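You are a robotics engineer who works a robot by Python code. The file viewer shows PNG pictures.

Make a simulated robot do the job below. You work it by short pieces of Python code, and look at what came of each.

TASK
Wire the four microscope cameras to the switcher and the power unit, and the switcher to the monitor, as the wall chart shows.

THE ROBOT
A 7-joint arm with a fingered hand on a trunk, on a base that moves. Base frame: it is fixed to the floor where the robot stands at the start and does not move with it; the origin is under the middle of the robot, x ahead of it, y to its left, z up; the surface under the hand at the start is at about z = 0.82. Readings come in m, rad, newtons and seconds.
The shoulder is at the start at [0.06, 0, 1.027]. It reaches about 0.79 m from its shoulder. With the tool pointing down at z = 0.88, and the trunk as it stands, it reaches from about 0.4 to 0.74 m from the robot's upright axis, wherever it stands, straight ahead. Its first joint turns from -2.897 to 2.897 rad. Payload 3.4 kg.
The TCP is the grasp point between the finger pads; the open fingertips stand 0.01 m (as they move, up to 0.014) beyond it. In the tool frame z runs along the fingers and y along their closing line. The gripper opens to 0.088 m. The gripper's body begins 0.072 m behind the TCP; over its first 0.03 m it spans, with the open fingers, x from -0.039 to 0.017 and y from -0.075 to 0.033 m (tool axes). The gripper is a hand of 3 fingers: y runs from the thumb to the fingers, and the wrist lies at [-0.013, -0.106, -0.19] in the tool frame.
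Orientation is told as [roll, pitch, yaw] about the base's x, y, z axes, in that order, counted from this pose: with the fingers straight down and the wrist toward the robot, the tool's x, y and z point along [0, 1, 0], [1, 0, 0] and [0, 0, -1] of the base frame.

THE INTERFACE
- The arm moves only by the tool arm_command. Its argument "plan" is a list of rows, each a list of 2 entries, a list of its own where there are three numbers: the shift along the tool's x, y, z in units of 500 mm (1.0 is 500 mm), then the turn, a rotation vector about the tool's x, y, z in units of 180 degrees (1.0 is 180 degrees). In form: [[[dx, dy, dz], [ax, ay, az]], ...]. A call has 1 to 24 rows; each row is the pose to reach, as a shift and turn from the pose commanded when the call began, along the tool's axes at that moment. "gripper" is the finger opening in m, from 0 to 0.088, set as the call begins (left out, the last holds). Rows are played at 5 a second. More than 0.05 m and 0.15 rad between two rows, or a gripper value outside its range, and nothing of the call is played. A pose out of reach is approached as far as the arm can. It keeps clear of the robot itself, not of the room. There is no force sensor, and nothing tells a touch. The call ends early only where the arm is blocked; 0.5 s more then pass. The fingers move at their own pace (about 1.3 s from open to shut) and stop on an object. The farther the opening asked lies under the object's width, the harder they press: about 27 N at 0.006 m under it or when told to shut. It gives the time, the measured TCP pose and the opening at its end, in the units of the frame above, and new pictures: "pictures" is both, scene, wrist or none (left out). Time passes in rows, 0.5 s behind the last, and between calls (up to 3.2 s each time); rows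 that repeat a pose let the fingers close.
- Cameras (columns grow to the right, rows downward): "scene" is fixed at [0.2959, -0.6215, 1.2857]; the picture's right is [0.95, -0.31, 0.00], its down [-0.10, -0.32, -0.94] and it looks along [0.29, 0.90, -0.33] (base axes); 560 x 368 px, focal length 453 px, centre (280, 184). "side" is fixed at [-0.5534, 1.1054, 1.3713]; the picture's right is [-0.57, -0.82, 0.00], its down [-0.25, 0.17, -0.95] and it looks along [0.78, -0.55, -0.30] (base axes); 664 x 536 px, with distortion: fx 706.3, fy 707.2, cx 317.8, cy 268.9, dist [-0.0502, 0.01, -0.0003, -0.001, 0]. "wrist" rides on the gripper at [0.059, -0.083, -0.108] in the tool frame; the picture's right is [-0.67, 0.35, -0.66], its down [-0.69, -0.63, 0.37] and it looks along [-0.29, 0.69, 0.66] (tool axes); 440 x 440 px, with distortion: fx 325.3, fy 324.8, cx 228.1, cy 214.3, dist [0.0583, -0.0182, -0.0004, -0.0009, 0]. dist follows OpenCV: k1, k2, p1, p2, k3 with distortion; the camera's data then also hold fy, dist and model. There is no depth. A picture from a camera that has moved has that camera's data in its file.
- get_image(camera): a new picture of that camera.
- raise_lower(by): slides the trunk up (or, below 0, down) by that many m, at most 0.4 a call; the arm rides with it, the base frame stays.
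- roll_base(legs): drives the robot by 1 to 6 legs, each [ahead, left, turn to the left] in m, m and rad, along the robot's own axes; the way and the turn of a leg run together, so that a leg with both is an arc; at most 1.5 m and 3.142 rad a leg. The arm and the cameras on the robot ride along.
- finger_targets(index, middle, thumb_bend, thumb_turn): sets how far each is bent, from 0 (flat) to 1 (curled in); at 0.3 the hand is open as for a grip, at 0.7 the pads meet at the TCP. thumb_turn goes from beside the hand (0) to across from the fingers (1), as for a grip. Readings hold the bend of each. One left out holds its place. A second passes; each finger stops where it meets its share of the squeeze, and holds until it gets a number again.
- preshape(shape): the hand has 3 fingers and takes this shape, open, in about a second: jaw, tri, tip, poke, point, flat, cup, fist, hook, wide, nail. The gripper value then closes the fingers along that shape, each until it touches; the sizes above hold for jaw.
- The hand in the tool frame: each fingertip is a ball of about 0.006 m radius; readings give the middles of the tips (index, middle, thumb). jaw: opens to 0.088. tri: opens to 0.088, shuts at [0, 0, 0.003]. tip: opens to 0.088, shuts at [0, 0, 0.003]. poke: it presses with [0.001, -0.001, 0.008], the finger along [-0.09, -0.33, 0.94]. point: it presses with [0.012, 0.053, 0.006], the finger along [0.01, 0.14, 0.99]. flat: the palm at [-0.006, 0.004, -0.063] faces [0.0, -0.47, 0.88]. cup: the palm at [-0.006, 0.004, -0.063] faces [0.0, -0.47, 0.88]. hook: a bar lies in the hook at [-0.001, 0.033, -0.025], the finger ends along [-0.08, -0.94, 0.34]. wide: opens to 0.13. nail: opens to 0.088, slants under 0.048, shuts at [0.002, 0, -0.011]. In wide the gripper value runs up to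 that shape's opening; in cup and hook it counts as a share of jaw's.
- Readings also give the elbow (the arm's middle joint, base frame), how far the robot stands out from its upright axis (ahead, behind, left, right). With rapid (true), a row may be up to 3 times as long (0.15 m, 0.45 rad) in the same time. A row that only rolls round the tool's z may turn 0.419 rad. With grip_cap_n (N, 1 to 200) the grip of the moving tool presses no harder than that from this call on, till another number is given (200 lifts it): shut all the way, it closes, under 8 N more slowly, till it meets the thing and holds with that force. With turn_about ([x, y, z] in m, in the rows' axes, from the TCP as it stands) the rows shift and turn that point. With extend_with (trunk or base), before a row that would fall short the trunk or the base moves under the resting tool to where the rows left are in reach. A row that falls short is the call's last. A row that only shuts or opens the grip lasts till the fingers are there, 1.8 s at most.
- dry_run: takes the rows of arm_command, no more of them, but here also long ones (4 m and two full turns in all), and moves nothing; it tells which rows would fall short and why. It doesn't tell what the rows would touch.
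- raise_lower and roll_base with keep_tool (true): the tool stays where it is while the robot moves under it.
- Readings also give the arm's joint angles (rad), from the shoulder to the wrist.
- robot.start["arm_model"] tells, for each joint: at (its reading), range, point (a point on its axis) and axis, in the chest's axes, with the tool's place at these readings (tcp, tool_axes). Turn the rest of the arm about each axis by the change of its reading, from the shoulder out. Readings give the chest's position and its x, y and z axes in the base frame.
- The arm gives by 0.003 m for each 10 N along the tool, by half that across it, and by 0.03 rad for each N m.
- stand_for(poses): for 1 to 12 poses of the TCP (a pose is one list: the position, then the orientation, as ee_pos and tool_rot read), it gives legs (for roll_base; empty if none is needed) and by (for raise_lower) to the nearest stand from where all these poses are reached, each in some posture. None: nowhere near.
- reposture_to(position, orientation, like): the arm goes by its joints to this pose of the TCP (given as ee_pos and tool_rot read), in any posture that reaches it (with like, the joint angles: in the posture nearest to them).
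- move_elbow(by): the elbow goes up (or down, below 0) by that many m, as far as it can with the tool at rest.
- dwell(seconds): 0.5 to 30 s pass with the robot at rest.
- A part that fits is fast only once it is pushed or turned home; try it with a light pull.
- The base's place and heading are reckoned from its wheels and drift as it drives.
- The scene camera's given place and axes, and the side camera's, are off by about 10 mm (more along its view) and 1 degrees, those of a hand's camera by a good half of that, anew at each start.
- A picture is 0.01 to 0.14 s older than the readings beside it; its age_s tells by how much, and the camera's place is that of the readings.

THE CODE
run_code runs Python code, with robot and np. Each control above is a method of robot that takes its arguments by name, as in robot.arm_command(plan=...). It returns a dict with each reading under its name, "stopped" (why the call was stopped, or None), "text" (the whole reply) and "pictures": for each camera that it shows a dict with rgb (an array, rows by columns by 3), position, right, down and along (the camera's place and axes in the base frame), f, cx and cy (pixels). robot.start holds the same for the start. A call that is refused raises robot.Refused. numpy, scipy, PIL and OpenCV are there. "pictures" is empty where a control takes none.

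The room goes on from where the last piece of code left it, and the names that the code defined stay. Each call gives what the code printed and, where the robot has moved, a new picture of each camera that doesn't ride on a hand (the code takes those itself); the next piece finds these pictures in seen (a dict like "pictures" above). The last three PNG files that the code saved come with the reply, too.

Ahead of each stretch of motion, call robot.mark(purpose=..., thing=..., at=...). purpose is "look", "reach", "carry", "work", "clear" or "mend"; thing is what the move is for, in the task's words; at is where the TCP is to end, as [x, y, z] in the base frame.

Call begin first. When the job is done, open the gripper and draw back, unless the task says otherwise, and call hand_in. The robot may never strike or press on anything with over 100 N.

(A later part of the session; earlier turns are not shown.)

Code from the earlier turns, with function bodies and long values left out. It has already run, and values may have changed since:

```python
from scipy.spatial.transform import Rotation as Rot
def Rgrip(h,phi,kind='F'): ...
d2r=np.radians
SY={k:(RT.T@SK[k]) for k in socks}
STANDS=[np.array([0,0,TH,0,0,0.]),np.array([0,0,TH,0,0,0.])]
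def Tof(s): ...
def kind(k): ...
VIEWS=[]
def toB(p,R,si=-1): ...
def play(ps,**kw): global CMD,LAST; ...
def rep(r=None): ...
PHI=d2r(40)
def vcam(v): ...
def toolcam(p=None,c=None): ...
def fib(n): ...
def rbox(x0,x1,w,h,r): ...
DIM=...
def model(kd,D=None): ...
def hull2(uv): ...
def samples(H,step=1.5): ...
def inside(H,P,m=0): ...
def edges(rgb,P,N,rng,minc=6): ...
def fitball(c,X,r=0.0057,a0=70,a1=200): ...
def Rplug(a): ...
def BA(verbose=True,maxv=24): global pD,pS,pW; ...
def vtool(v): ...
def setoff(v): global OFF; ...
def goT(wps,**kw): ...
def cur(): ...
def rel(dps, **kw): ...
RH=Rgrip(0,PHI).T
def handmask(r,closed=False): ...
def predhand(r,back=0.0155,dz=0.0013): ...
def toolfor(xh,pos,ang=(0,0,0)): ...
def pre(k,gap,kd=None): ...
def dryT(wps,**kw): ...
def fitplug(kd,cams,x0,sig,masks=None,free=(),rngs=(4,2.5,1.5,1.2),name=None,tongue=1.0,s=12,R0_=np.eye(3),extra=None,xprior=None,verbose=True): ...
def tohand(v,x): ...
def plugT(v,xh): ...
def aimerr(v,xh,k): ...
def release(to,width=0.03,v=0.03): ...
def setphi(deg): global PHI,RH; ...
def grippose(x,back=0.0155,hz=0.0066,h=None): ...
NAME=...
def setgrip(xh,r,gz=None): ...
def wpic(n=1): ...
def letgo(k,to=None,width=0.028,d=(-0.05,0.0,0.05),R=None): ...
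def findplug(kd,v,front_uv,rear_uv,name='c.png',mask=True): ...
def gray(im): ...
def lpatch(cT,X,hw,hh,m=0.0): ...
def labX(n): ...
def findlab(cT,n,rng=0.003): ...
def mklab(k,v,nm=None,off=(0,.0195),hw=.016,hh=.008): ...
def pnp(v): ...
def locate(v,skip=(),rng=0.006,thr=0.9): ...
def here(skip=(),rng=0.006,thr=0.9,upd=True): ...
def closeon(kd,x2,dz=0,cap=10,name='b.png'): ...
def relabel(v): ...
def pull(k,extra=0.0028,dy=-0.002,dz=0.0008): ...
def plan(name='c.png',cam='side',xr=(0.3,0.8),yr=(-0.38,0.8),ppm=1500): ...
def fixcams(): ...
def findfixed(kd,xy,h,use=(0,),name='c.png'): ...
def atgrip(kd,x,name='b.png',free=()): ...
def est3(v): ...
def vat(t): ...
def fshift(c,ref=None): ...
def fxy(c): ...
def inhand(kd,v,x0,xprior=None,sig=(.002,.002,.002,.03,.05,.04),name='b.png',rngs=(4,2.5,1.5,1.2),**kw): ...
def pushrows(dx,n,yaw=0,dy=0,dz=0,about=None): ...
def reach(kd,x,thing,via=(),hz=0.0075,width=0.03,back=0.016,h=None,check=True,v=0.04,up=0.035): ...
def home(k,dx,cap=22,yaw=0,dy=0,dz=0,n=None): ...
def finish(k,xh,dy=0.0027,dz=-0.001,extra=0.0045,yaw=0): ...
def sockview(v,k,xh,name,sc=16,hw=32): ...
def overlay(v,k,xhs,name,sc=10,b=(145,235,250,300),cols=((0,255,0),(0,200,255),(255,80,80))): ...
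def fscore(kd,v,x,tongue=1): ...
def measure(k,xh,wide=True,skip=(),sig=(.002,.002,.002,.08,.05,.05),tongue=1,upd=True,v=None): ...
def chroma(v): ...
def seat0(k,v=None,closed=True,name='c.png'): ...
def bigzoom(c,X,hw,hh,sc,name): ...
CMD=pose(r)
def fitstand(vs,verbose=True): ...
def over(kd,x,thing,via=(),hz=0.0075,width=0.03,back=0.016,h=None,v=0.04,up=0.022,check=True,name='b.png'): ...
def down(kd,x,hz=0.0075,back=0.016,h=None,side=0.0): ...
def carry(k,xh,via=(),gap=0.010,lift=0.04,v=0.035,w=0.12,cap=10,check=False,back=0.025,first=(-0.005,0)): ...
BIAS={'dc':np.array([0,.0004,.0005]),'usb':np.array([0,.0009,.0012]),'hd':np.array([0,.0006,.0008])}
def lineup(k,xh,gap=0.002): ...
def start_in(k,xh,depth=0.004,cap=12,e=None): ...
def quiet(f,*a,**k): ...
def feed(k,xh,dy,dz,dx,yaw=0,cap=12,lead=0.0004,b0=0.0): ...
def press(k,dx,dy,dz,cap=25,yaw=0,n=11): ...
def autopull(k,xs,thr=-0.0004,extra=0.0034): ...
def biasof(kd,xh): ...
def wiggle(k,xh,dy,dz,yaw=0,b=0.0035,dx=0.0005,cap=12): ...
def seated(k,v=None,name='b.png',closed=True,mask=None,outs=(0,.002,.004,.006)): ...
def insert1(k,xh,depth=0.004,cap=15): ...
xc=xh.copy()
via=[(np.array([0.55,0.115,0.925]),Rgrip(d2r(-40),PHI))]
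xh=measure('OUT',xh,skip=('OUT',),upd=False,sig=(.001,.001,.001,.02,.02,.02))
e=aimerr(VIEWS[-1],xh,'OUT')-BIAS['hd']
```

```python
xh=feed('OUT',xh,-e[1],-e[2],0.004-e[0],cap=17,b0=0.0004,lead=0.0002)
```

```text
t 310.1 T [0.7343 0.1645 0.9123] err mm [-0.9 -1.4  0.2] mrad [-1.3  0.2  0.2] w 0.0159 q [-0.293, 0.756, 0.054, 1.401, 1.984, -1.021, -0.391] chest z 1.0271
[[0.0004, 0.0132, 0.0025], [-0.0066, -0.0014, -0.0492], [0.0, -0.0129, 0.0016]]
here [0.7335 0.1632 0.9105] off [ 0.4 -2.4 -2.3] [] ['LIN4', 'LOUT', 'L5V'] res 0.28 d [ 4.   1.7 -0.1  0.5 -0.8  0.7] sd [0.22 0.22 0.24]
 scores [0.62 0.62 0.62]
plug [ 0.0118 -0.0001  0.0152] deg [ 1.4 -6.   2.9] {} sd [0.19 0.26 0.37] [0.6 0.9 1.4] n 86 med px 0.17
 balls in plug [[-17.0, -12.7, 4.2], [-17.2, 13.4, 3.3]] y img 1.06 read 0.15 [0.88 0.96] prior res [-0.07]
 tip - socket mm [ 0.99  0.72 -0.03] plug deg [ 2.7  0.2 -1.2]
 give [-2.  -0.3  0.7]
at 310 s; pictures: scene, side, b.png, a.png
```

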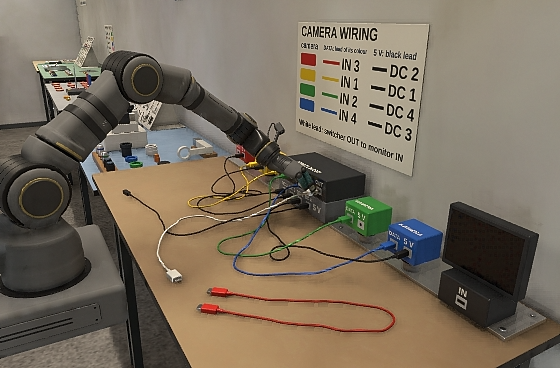

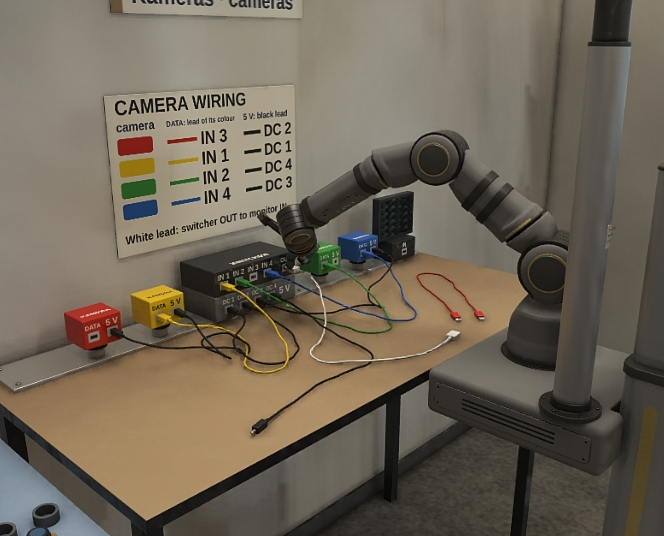

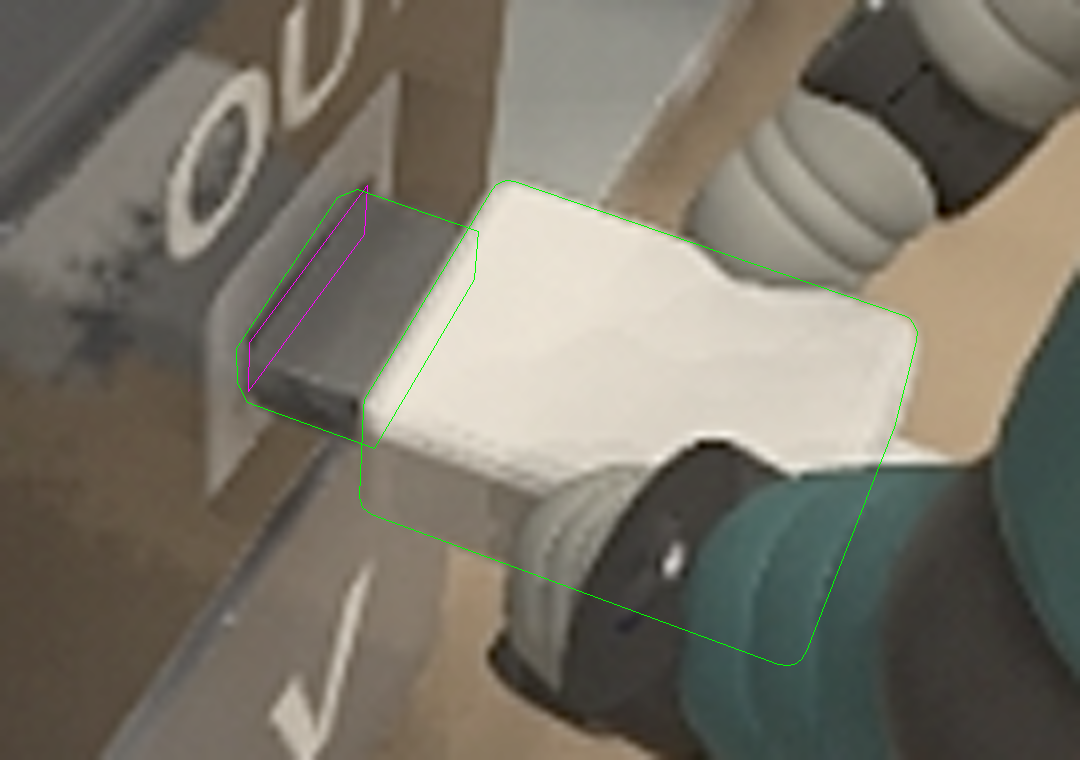

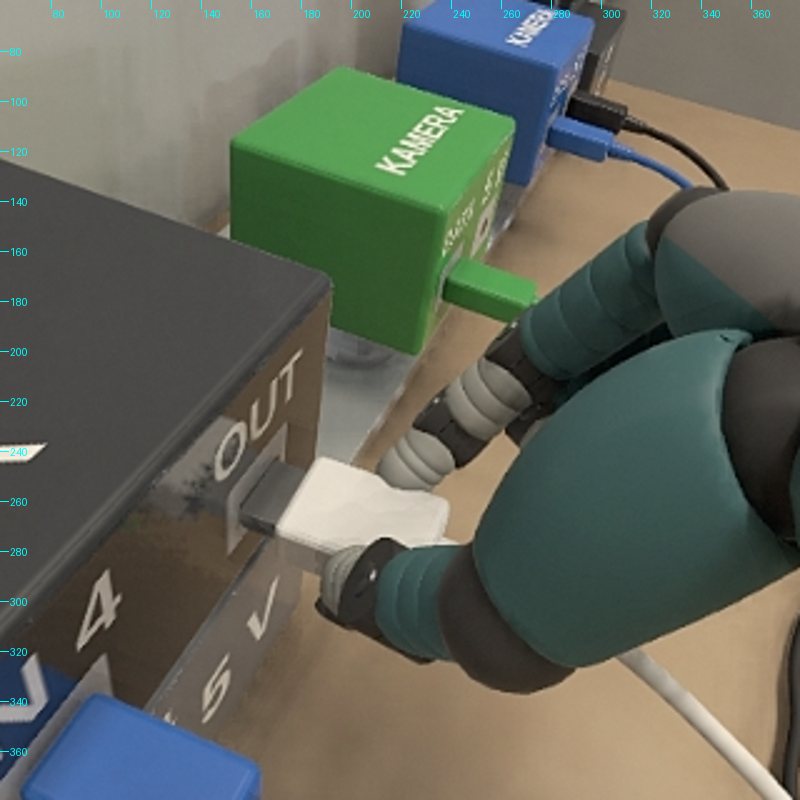

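```python
r=play(pushrows(0.004,4,0,-0.0003,0.0),grip_cap_n=25);rep();print(r['fingertips'])
xh=measure('OUT',xh,skip=('OUT',),tongue=0,upd=False,sig=(.002,.002,.002,.06,.04,.04));print(' give',((vtool(VIEWS[-1])[0]-cur()[0])*1e3).round(1))
```

```text
t 311.1 T [0.7355 0.1637 0.9123] err mm [-3.7 -1.9  0.2] mrad [-1.3  1.2 -2.9] w 0.0147 q [-0.29, 0.766, 0.056, 1.382, 1.988, -1.025, -0.401] chest z 1.0267
[[0.0004, 0.0132, 0.0025], [-0.0066, -0.0014, -0.0492], [-0.0031, -0.0128, 0.0022]]
here [0.736  0.1619 0.9117] off [ 0.4 -2.4 -2.3] [] ['LIN4', 'LOUT', 'L5V'] res 0.42 d [ 1.8  1.  -0.8 -0.3  0.8  0. ] sd [0.2  0.21 0.23]
 scores [0.24 0.68 0.68]
plug [ 0.0096 -0.0009  0.0147] deg [ 5.1 -3.9  0. ] {} sd [0.19 0.27 0.37] [0.6 0.8 1.6] n 96 med px 0.18
 balls in plug [[-16.0, -12.7, 4.0], [-16.6, 13.5, 1.9]] y img 1.19 read 0.20 [0.87 0.92] prior res [-0.1]
 tip - socket mm [ 1.41  0.59 -0.12] plug deg [ 6.1  2.4 -3.5]
 give [-3.5 -1.3  1.9]
at 311 s; pictures: scene, side, b.png, a.png
```

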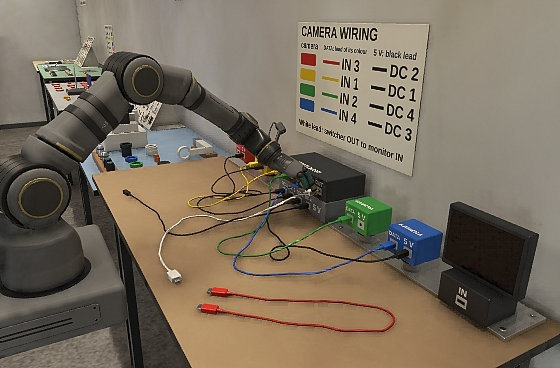

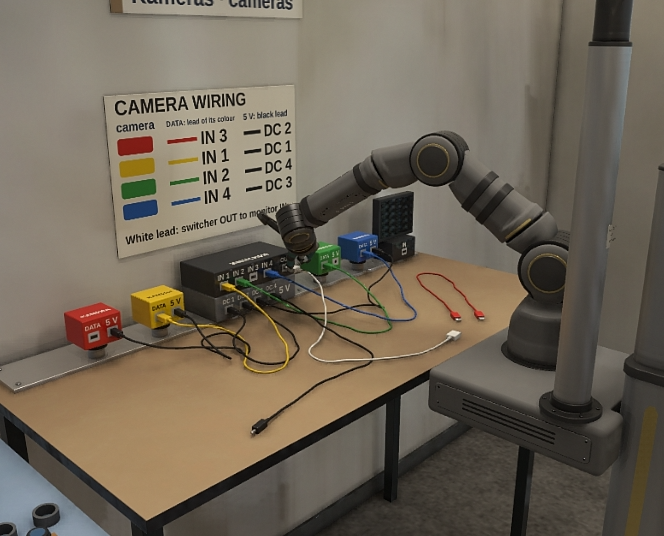

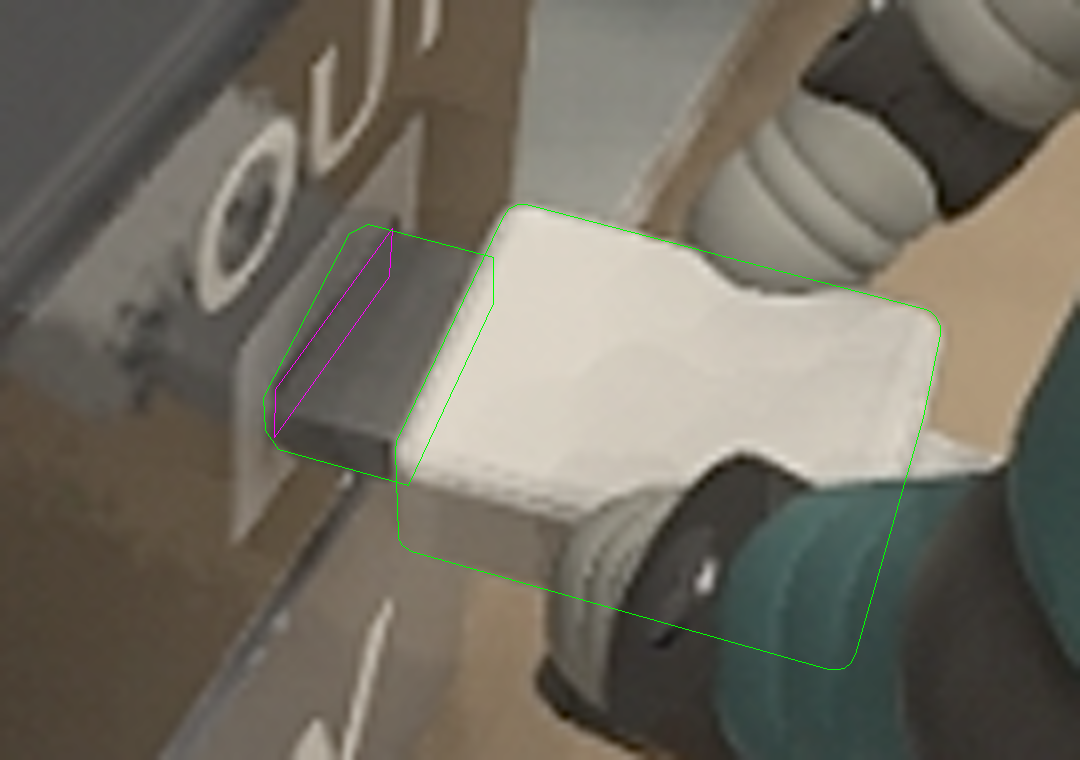

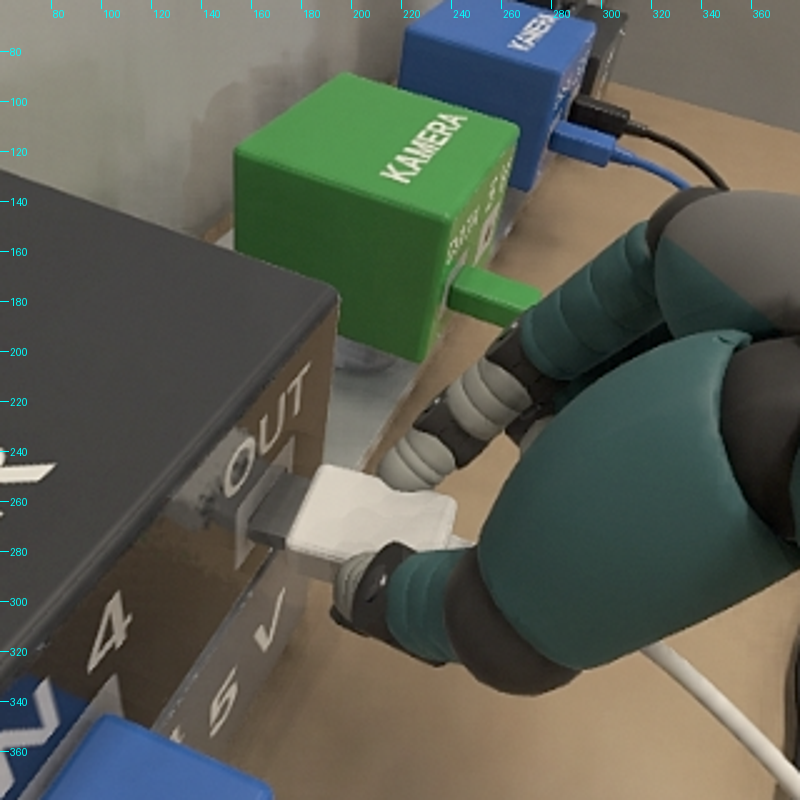

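```python
sockview(VIEWS[-1],'OUT',xh,'a.png',14)
```

```text
at 311 s; pictures: a.png
```

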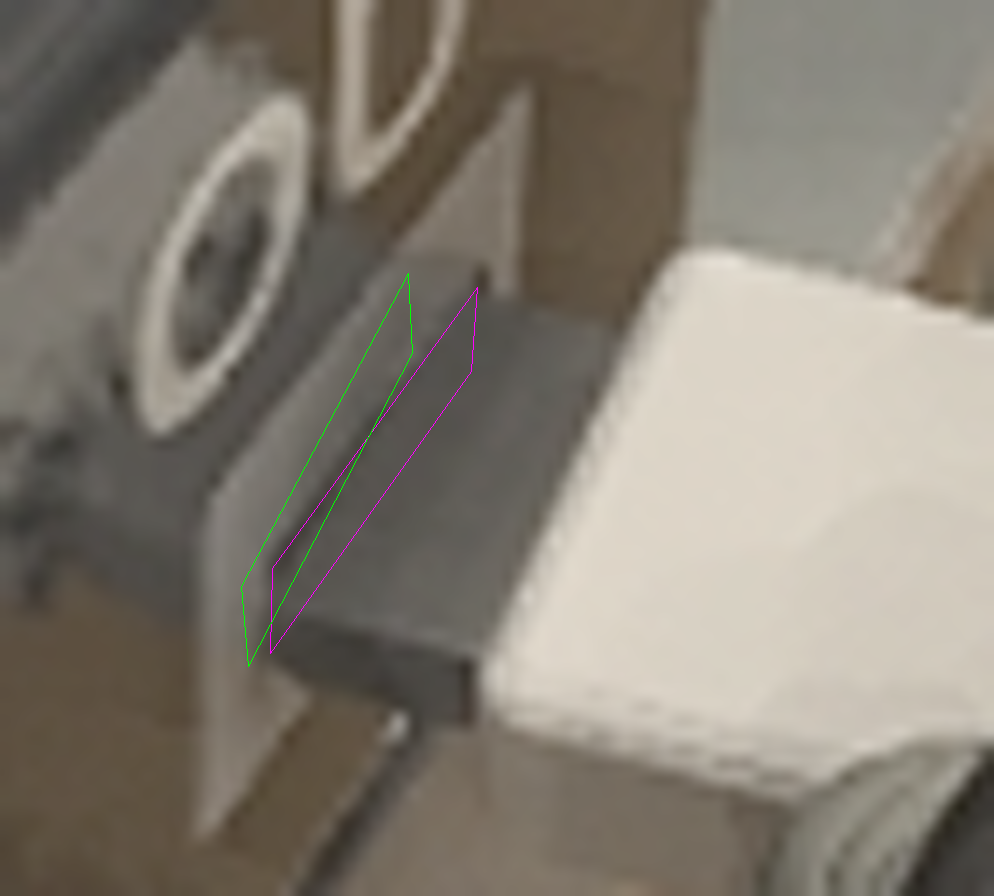

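```python
robot.mark(purpose='mend',thing='plug in: '+NAME['OUT'],at=toB(*toolfor(xh,SY['OUT']))[0].tolist())
pv=CMD[0]+CMD[1]@(xh[:3]+RH@Rplug(xh[3:6])@[0.009,0,0])
r=play(pushrows(-0.0068,3,d2r(-3.5),-0.0014,0.0005,about=pv),grip_cap_n=20);rep();print(r['fingertips'])
xh=measure('OUT',xh,skip=('OUT',),tongue=1,upd=False,sig=(.002,.002,.002,.06,.04,.04));print(' give',((vtool(VIEWS[-1])[0]-cur()[0])*1e3).round(1))
sockview(VIEWS[-1],'OUT',xh,'c.png',14)
```

```text
t 312.2 T [0.7343 0.1661 0.9115] err mm [ 1.9  0.2 -1.1] mrad [ 0.7 -0.8  2.3] w 0.0148 q [-0.302, 0.784, 0.059, 1.351, 2.014, -1.084, -0.384] chest z 1.0275
[[0.0008, 0.0127, 0.0033], [-0.0066, -0.0014, -0.0492], [0.0, -0.0132, 0.0017]]
here [0.7329 0.1639 0.9112] off [ 0.4 -2.4 -2.3] [] ['LIN4', 'LOUT', 'L5V'] res 0.35 d [ 2.4  0.2 -0.4 -0.1  0.3  0.2] sd [0.19 0.2  0.23]
 scores [0.14 0.69 0.69]
plug [ 0.0117 -0.0002  0.0161] deg [ 0.9 -4.4  1.2] {} sd [0.1  0.18 0.26] [0.4 0.5 1. ] n 152 med px 0.16
 balls in plug [[-16.6, -12.6, 3.7], [-17.8, 13.4, 4.0]] y img 0.88 read -0.25 [0.89 0.95] prior res [-0.15]
 tip - socket mm [ 0.73 -0.29 -0.43] plug deg [-1.3  1.8 -2.9]
 give [0.1 0.5 0.9]
at 312 s; pictures: scene, side, b.png, a.png, c.png
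```

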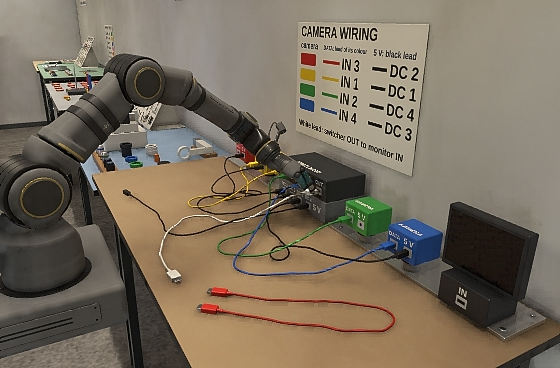

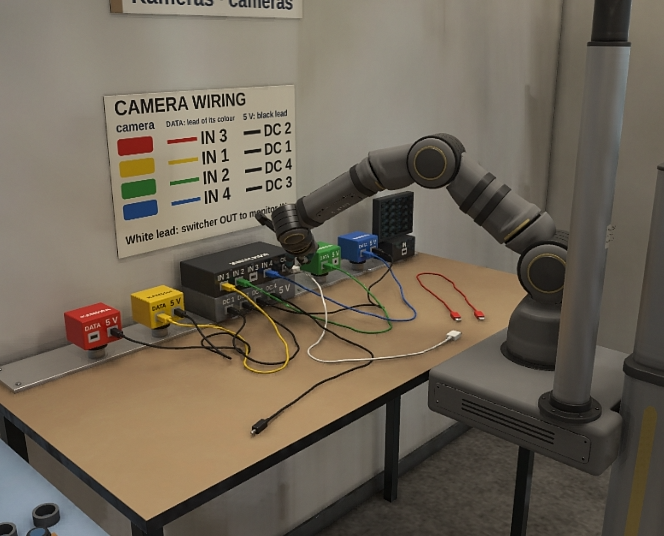

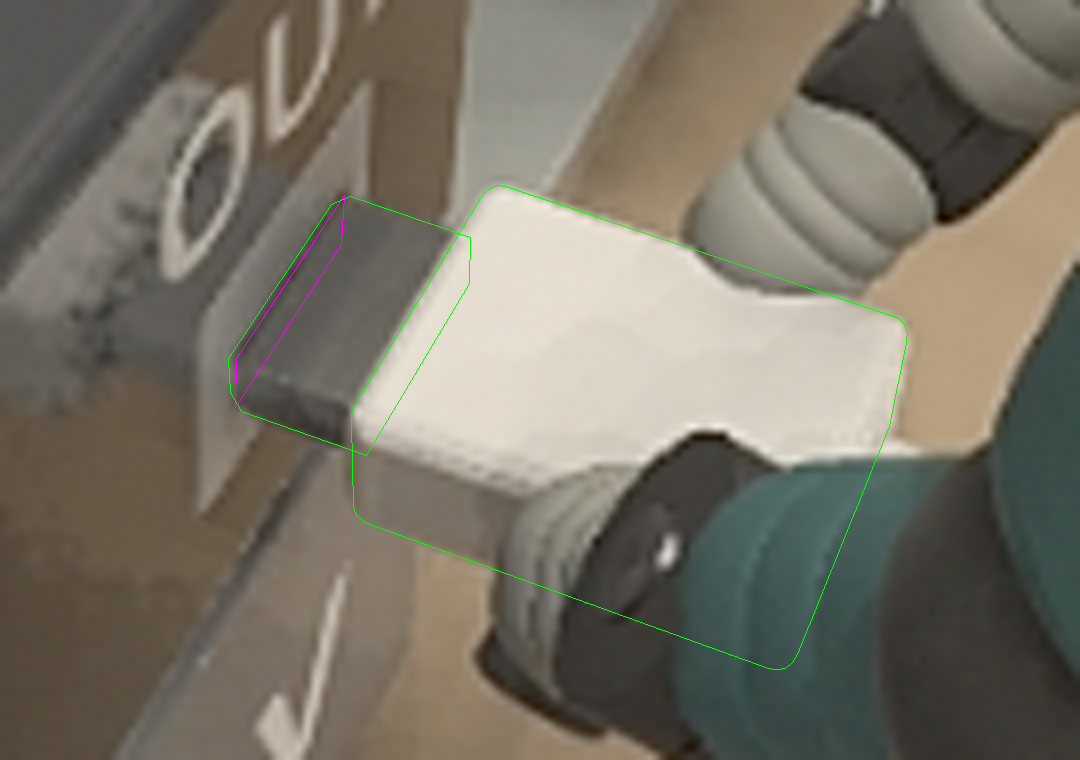

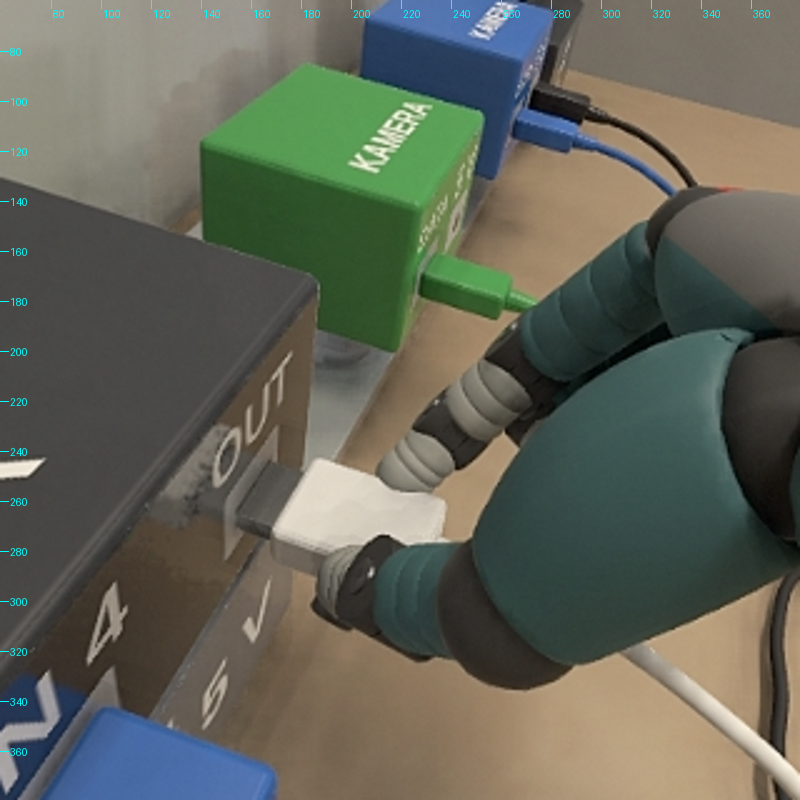

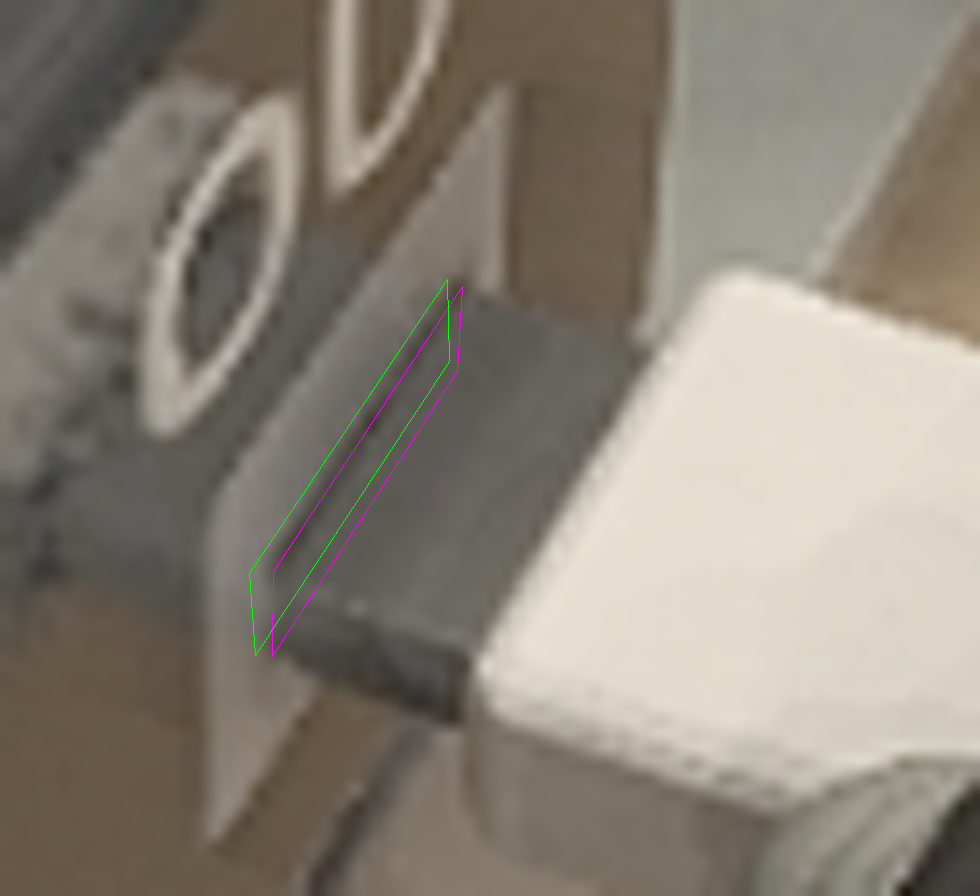

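```python
def feed2(k,xh,dx,dy,dz,yaw=0,pitch=0,roll=0,cap=20,n=4,dyl=0,dzl=0):
    Rr=Tof(STANDS[-1])[0];pv=CMD[0]+CMD[1]@(xh[:3]+RH@Rplug(xh[3:6])@[DIM[kind(k)]['tl'],0,0])
    Q=Rr@Rot.from_euler('ZYX',[yaw,pitch,roll],degrees=True).as_matrix()@Rr.T
    ps=[(pv+Q@(CMD[0]-pv)+Rr@np.array([dx*s,dy+dyl*s,dz+dzl*s]),Q@CMD[1]) for s in np.linspace(0.08,1,n)]
    r=play(ps,grip_cap_n=cap);rep();print(r['fingertips'])
    x=measure(k,xh,skip=(k,),tongue=0,upd=False,sig=(.002,.002,.002,.06,.04,.04));print(' give',((vtool(VIEWS[-1])[0]-cur()[0])*1e3).round(1));return x
robot.mark(purpose='work',thing='plug in: '+NAME['OUT'],at=toB(*toolfor(xh,SY['OUT']))[0].tolist())
xh=feed2('OUT',xh,0.0052,0.0,0.0003,roll=2.5,pitch=-1.5,cap=25,n=5,dyl=0.0011,dzl=-0.0004)
sockview(VIEWS[-1],'OUT',xh,'c.png',14)
```

```text
t 314.0 T [0.7368 0.1652 0.9101] err mm [-0.5 -1.4 -1.7] mrad [ 3.2  0.5 -2.2] w 0.0143 q [-0.284, 0.775, 0.065, 1.363, 2.021, -1.042, -0.356] chest z 1.0258
[[0.0004, 0.0129, 0.0024], [-0.0066, -0.0014, -0.0492], [0.0, -0.0132, 0.0017]]
here [0.7356 0.1633 0.9109] off [ 0.4 -2.4 -2.3] [] ['LIN4', 'LOUT', 'L5V'] res 0.66 d [ 1.9  1.2 -0.2  0.3  1.2  0.2] sd [0.2  0.24 0.23]
 scores [0.73 0.73 0.73]
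plug [ 0.0112 -0.0003  0.0152] deg [ 1.7 -4.8  2.4] {} sd [0.18 0.25 0.35] [0.5 0.8 1.4] n 95 med px 0.11
 balls in plug [[-16.7, -12.5, 4.3], [-16.7, 13.6, 3.4]] y img 1.04 read -0.15 [0.88 0.96] prior res [-0.05]
 tip - socket mm [ 2.72 -0.37  0.36] plug deg [-0.4  0.   1.1]
 give [-2.2 -0.9  1.4]
at 314 s; pictures: scene, side, b.png, a.png, c.png
```

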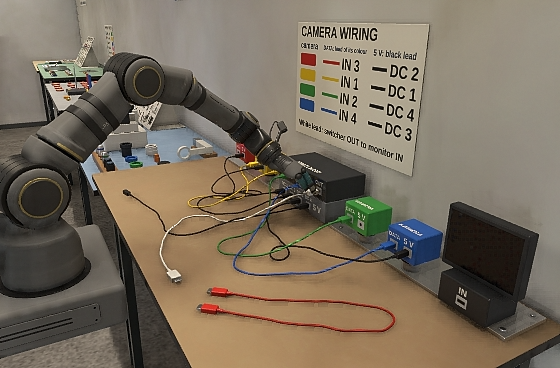

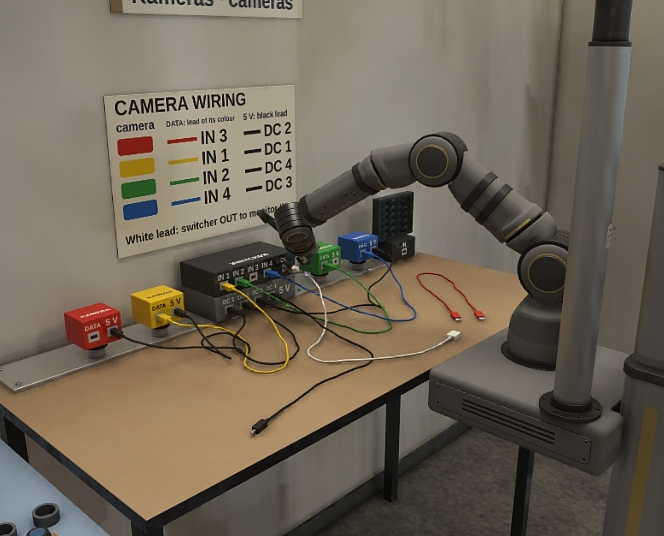

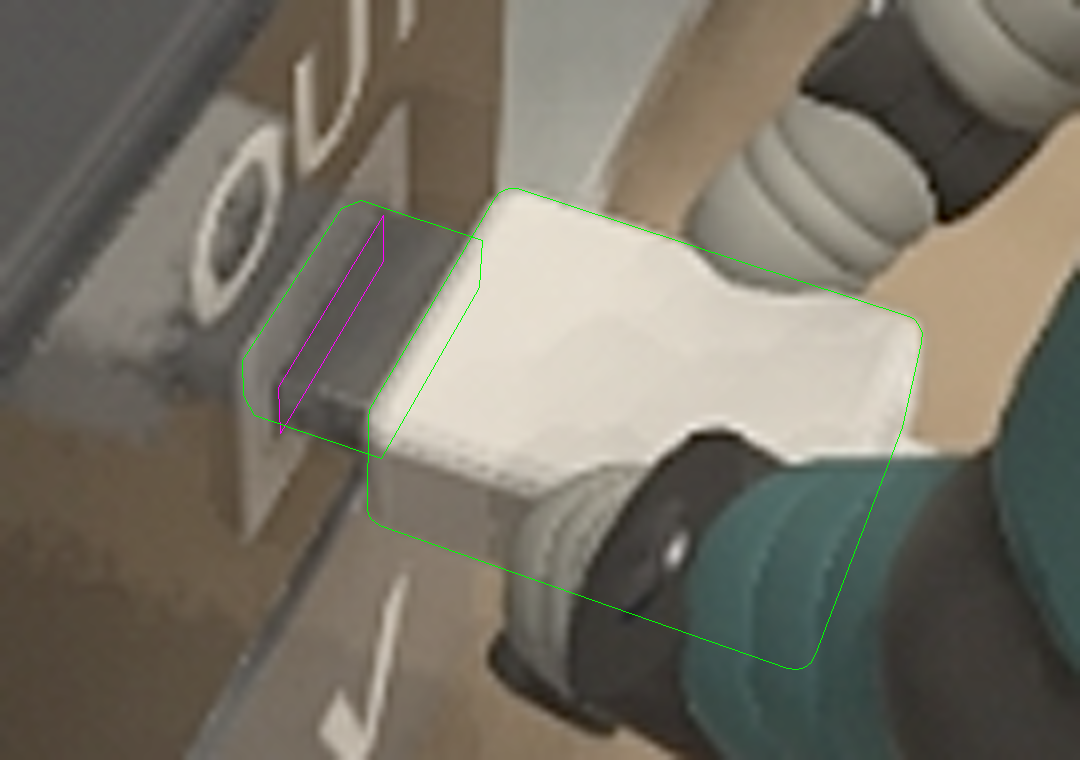

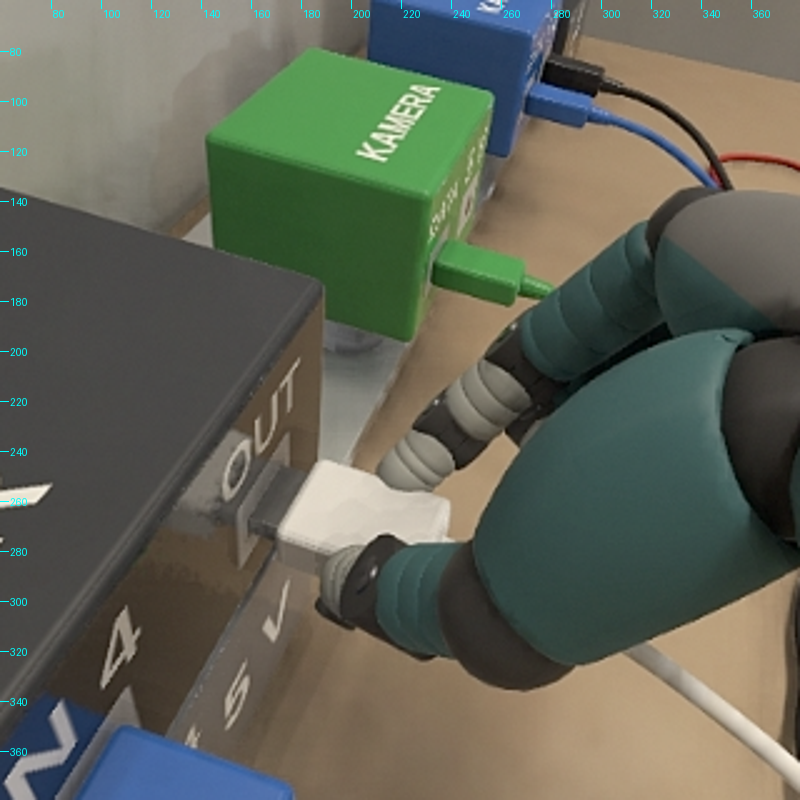

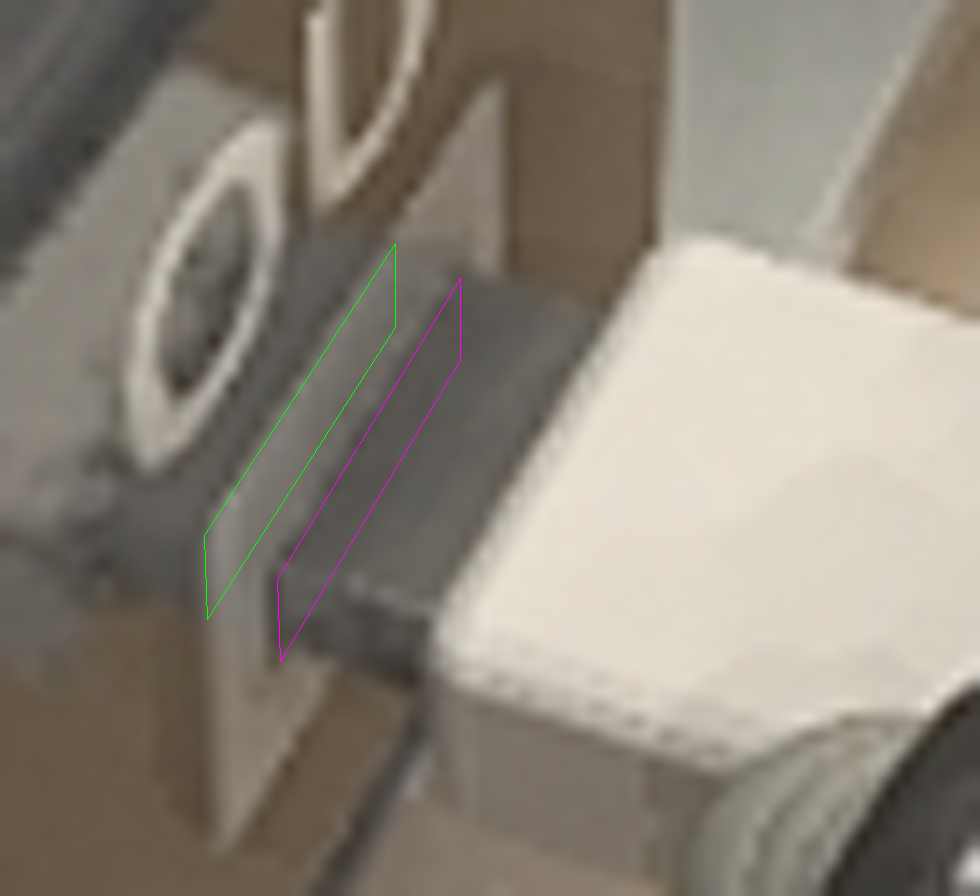

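```python
xs=press('OUT',0.0063+0.0046,dy=0.0013,dz=-0.0009,n=9)
xs=autopull('OUT',xs,extra=0.004)
```

```text
t 316.1 T [0.743  0.164  0.9107] err mm [-5.3 -3.9 -0.2] mrad [ 1.3  2.6 -4.2] w 0.0143 q [-0.279, 0.81, 0.07, 1.302, 2.03, -1.056, -0.382] chest z 1.0277
[[0.0004, 0.0129, 0.0024], [-0.0066, -0.0014, -0.0492], [-0.0017, -0.0116, 0.0016]]
here [0.7432 0.1639 0.9112] off [ 0.4 -2.4 -2.3] [] ['LIN4', 'L5V'] res 0.21 d [ 3.7  0.3 -0.1  0.6 -0.6  0.3] sd [0.25 0.27 0.42]
 tips - socket [[-15.5, -12.1, 4.8], [-16.7, 12.4, 3.5]] give [-5.4 -1.6  2.6]
 seat OUT face - panel mm [-0.02 -0.03  0.39] deg [-1.1  1.4 -4.2] score 0.85
t 317.0 T [0.74   0.1644 0.9111] err mm [ 1.1 -1.8 -1.9] mrad [ 1.1 -0.4  3.9] w 0.0142 q [-0.281, 0.784, 0.068, 1.346, 2.018, -1.042, -0.363] chest z 1.0273
[[0.0004, 0.0129, 0.0024], [-0.0066, -0.0014, -0.0492], [0.001, -0.0143, 0.0023]]
here [0.7404 0.1633 0.9104] off [ 0.4 -2.4 -2.3] [] ['LIN4', 'L5V'] res 0.31 d [ 4.6 -0.  -0.1  0.2 -0.3  0. ] sd [0.24 0.26 0.38]
 seat OUT face - panel mm [0.   0.1  0.12] deg [-0.9  0.7 -0. ] score 0.81
PULLED give [ 1.1 -0.5 -0.3]
at 317 s; pictures: scene, side, a.png, b.png
```

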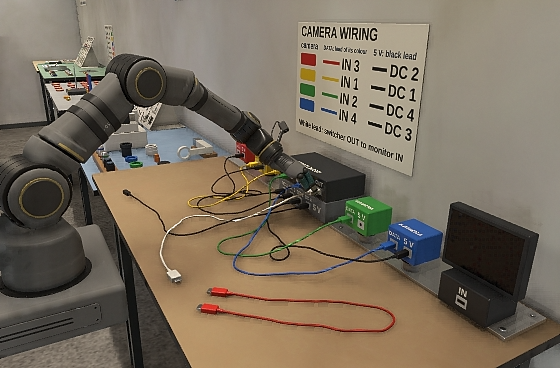

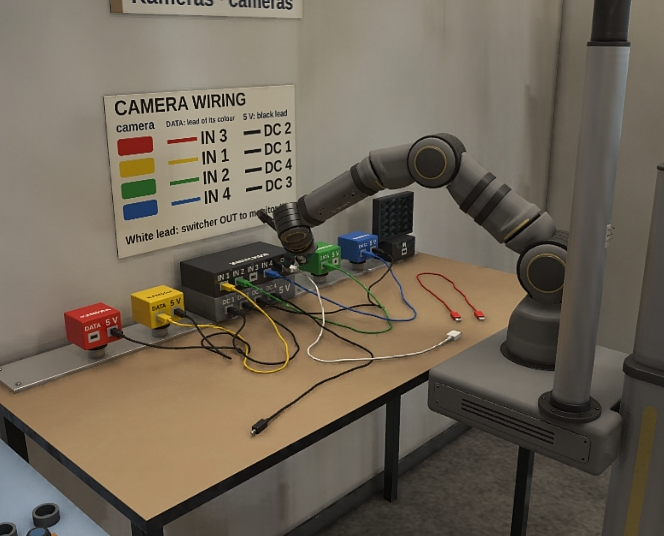

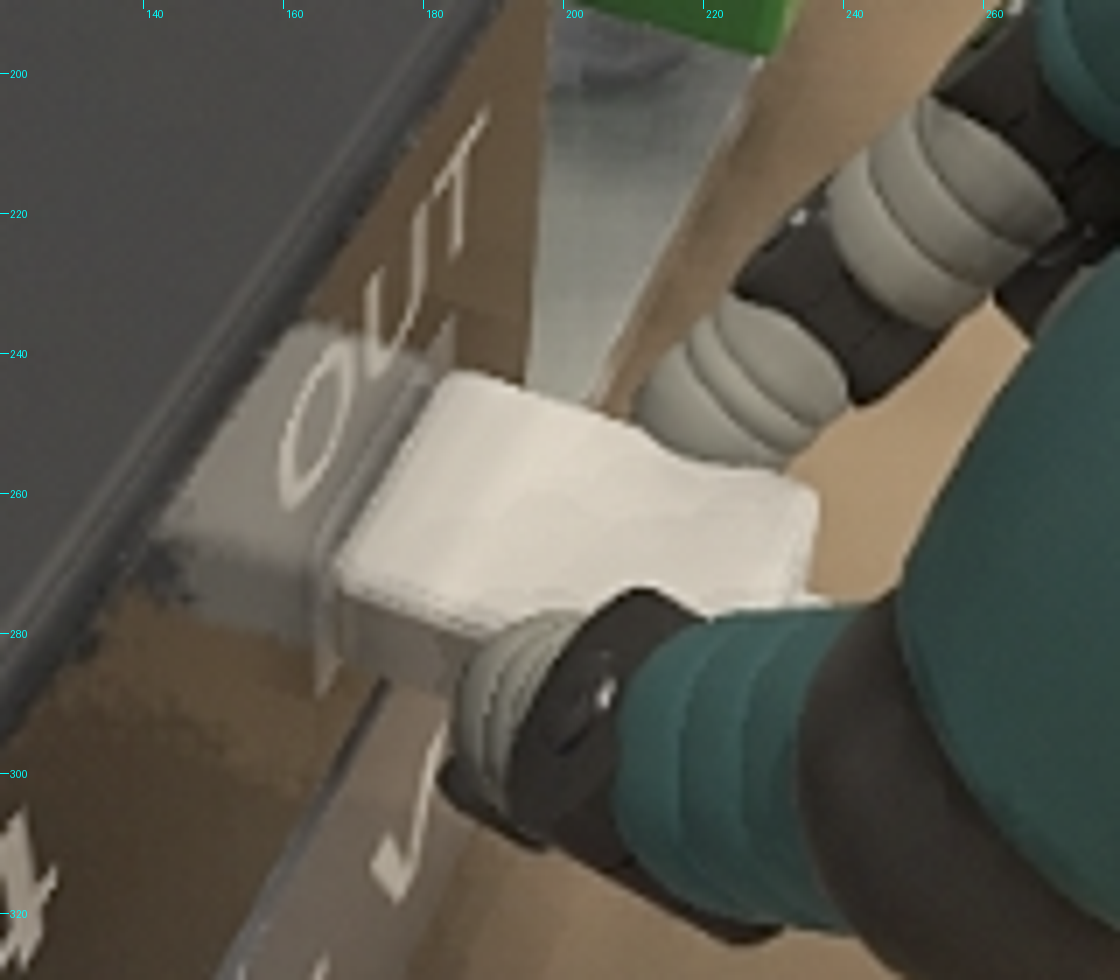

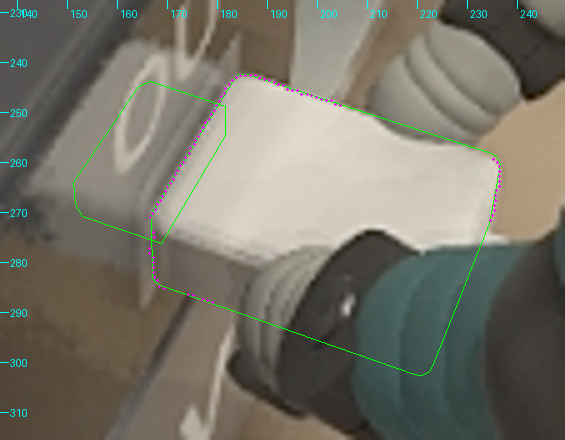

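```python
v=letgo('OUT',d=(-0.055,0,0.035),width=0.032,R=Rgrip(d2r(-10),PHI))
xWb=findfixed('hd',(0.3706,0.0671),-85,use=(0,1),name='c.png')
```

```text
t 319.7 T [0.6851 0.1652 0.9473] err mm [ 1.3 -1.  -0.7] mrad [-0.4 -2.9  6.1] w 0.0298 q [-0.344, 0.578, 0.065, 1.592, 2.023, -1.136, -0.145] chest z 1.0273
here [0.6845 0.1631 0.9462] off [ 0.6 -3.1 -1.8] ['gP'] ['LOUT', 'LgD', 'LgP', 'L5V'] res 0.44 d [-0.5  0.2 -1.1 -0.6  0.6  1.8] sd [0.32 0.28 0.32]
 seat OUT face - panel mm [ 0.24 -0.32 -0.31] deg [-0.5 -0.6  0.6] score 0.85
plug [0.3698 0.0633 0.8257] deg [-85.4  -0.   -0. ] {} sd [0.53 0.67 0.17] [1.8 0.1 0.1] n 72 med px 0.16
at 320 s; pictures: scene, side, a.png, b.png, c.png
```

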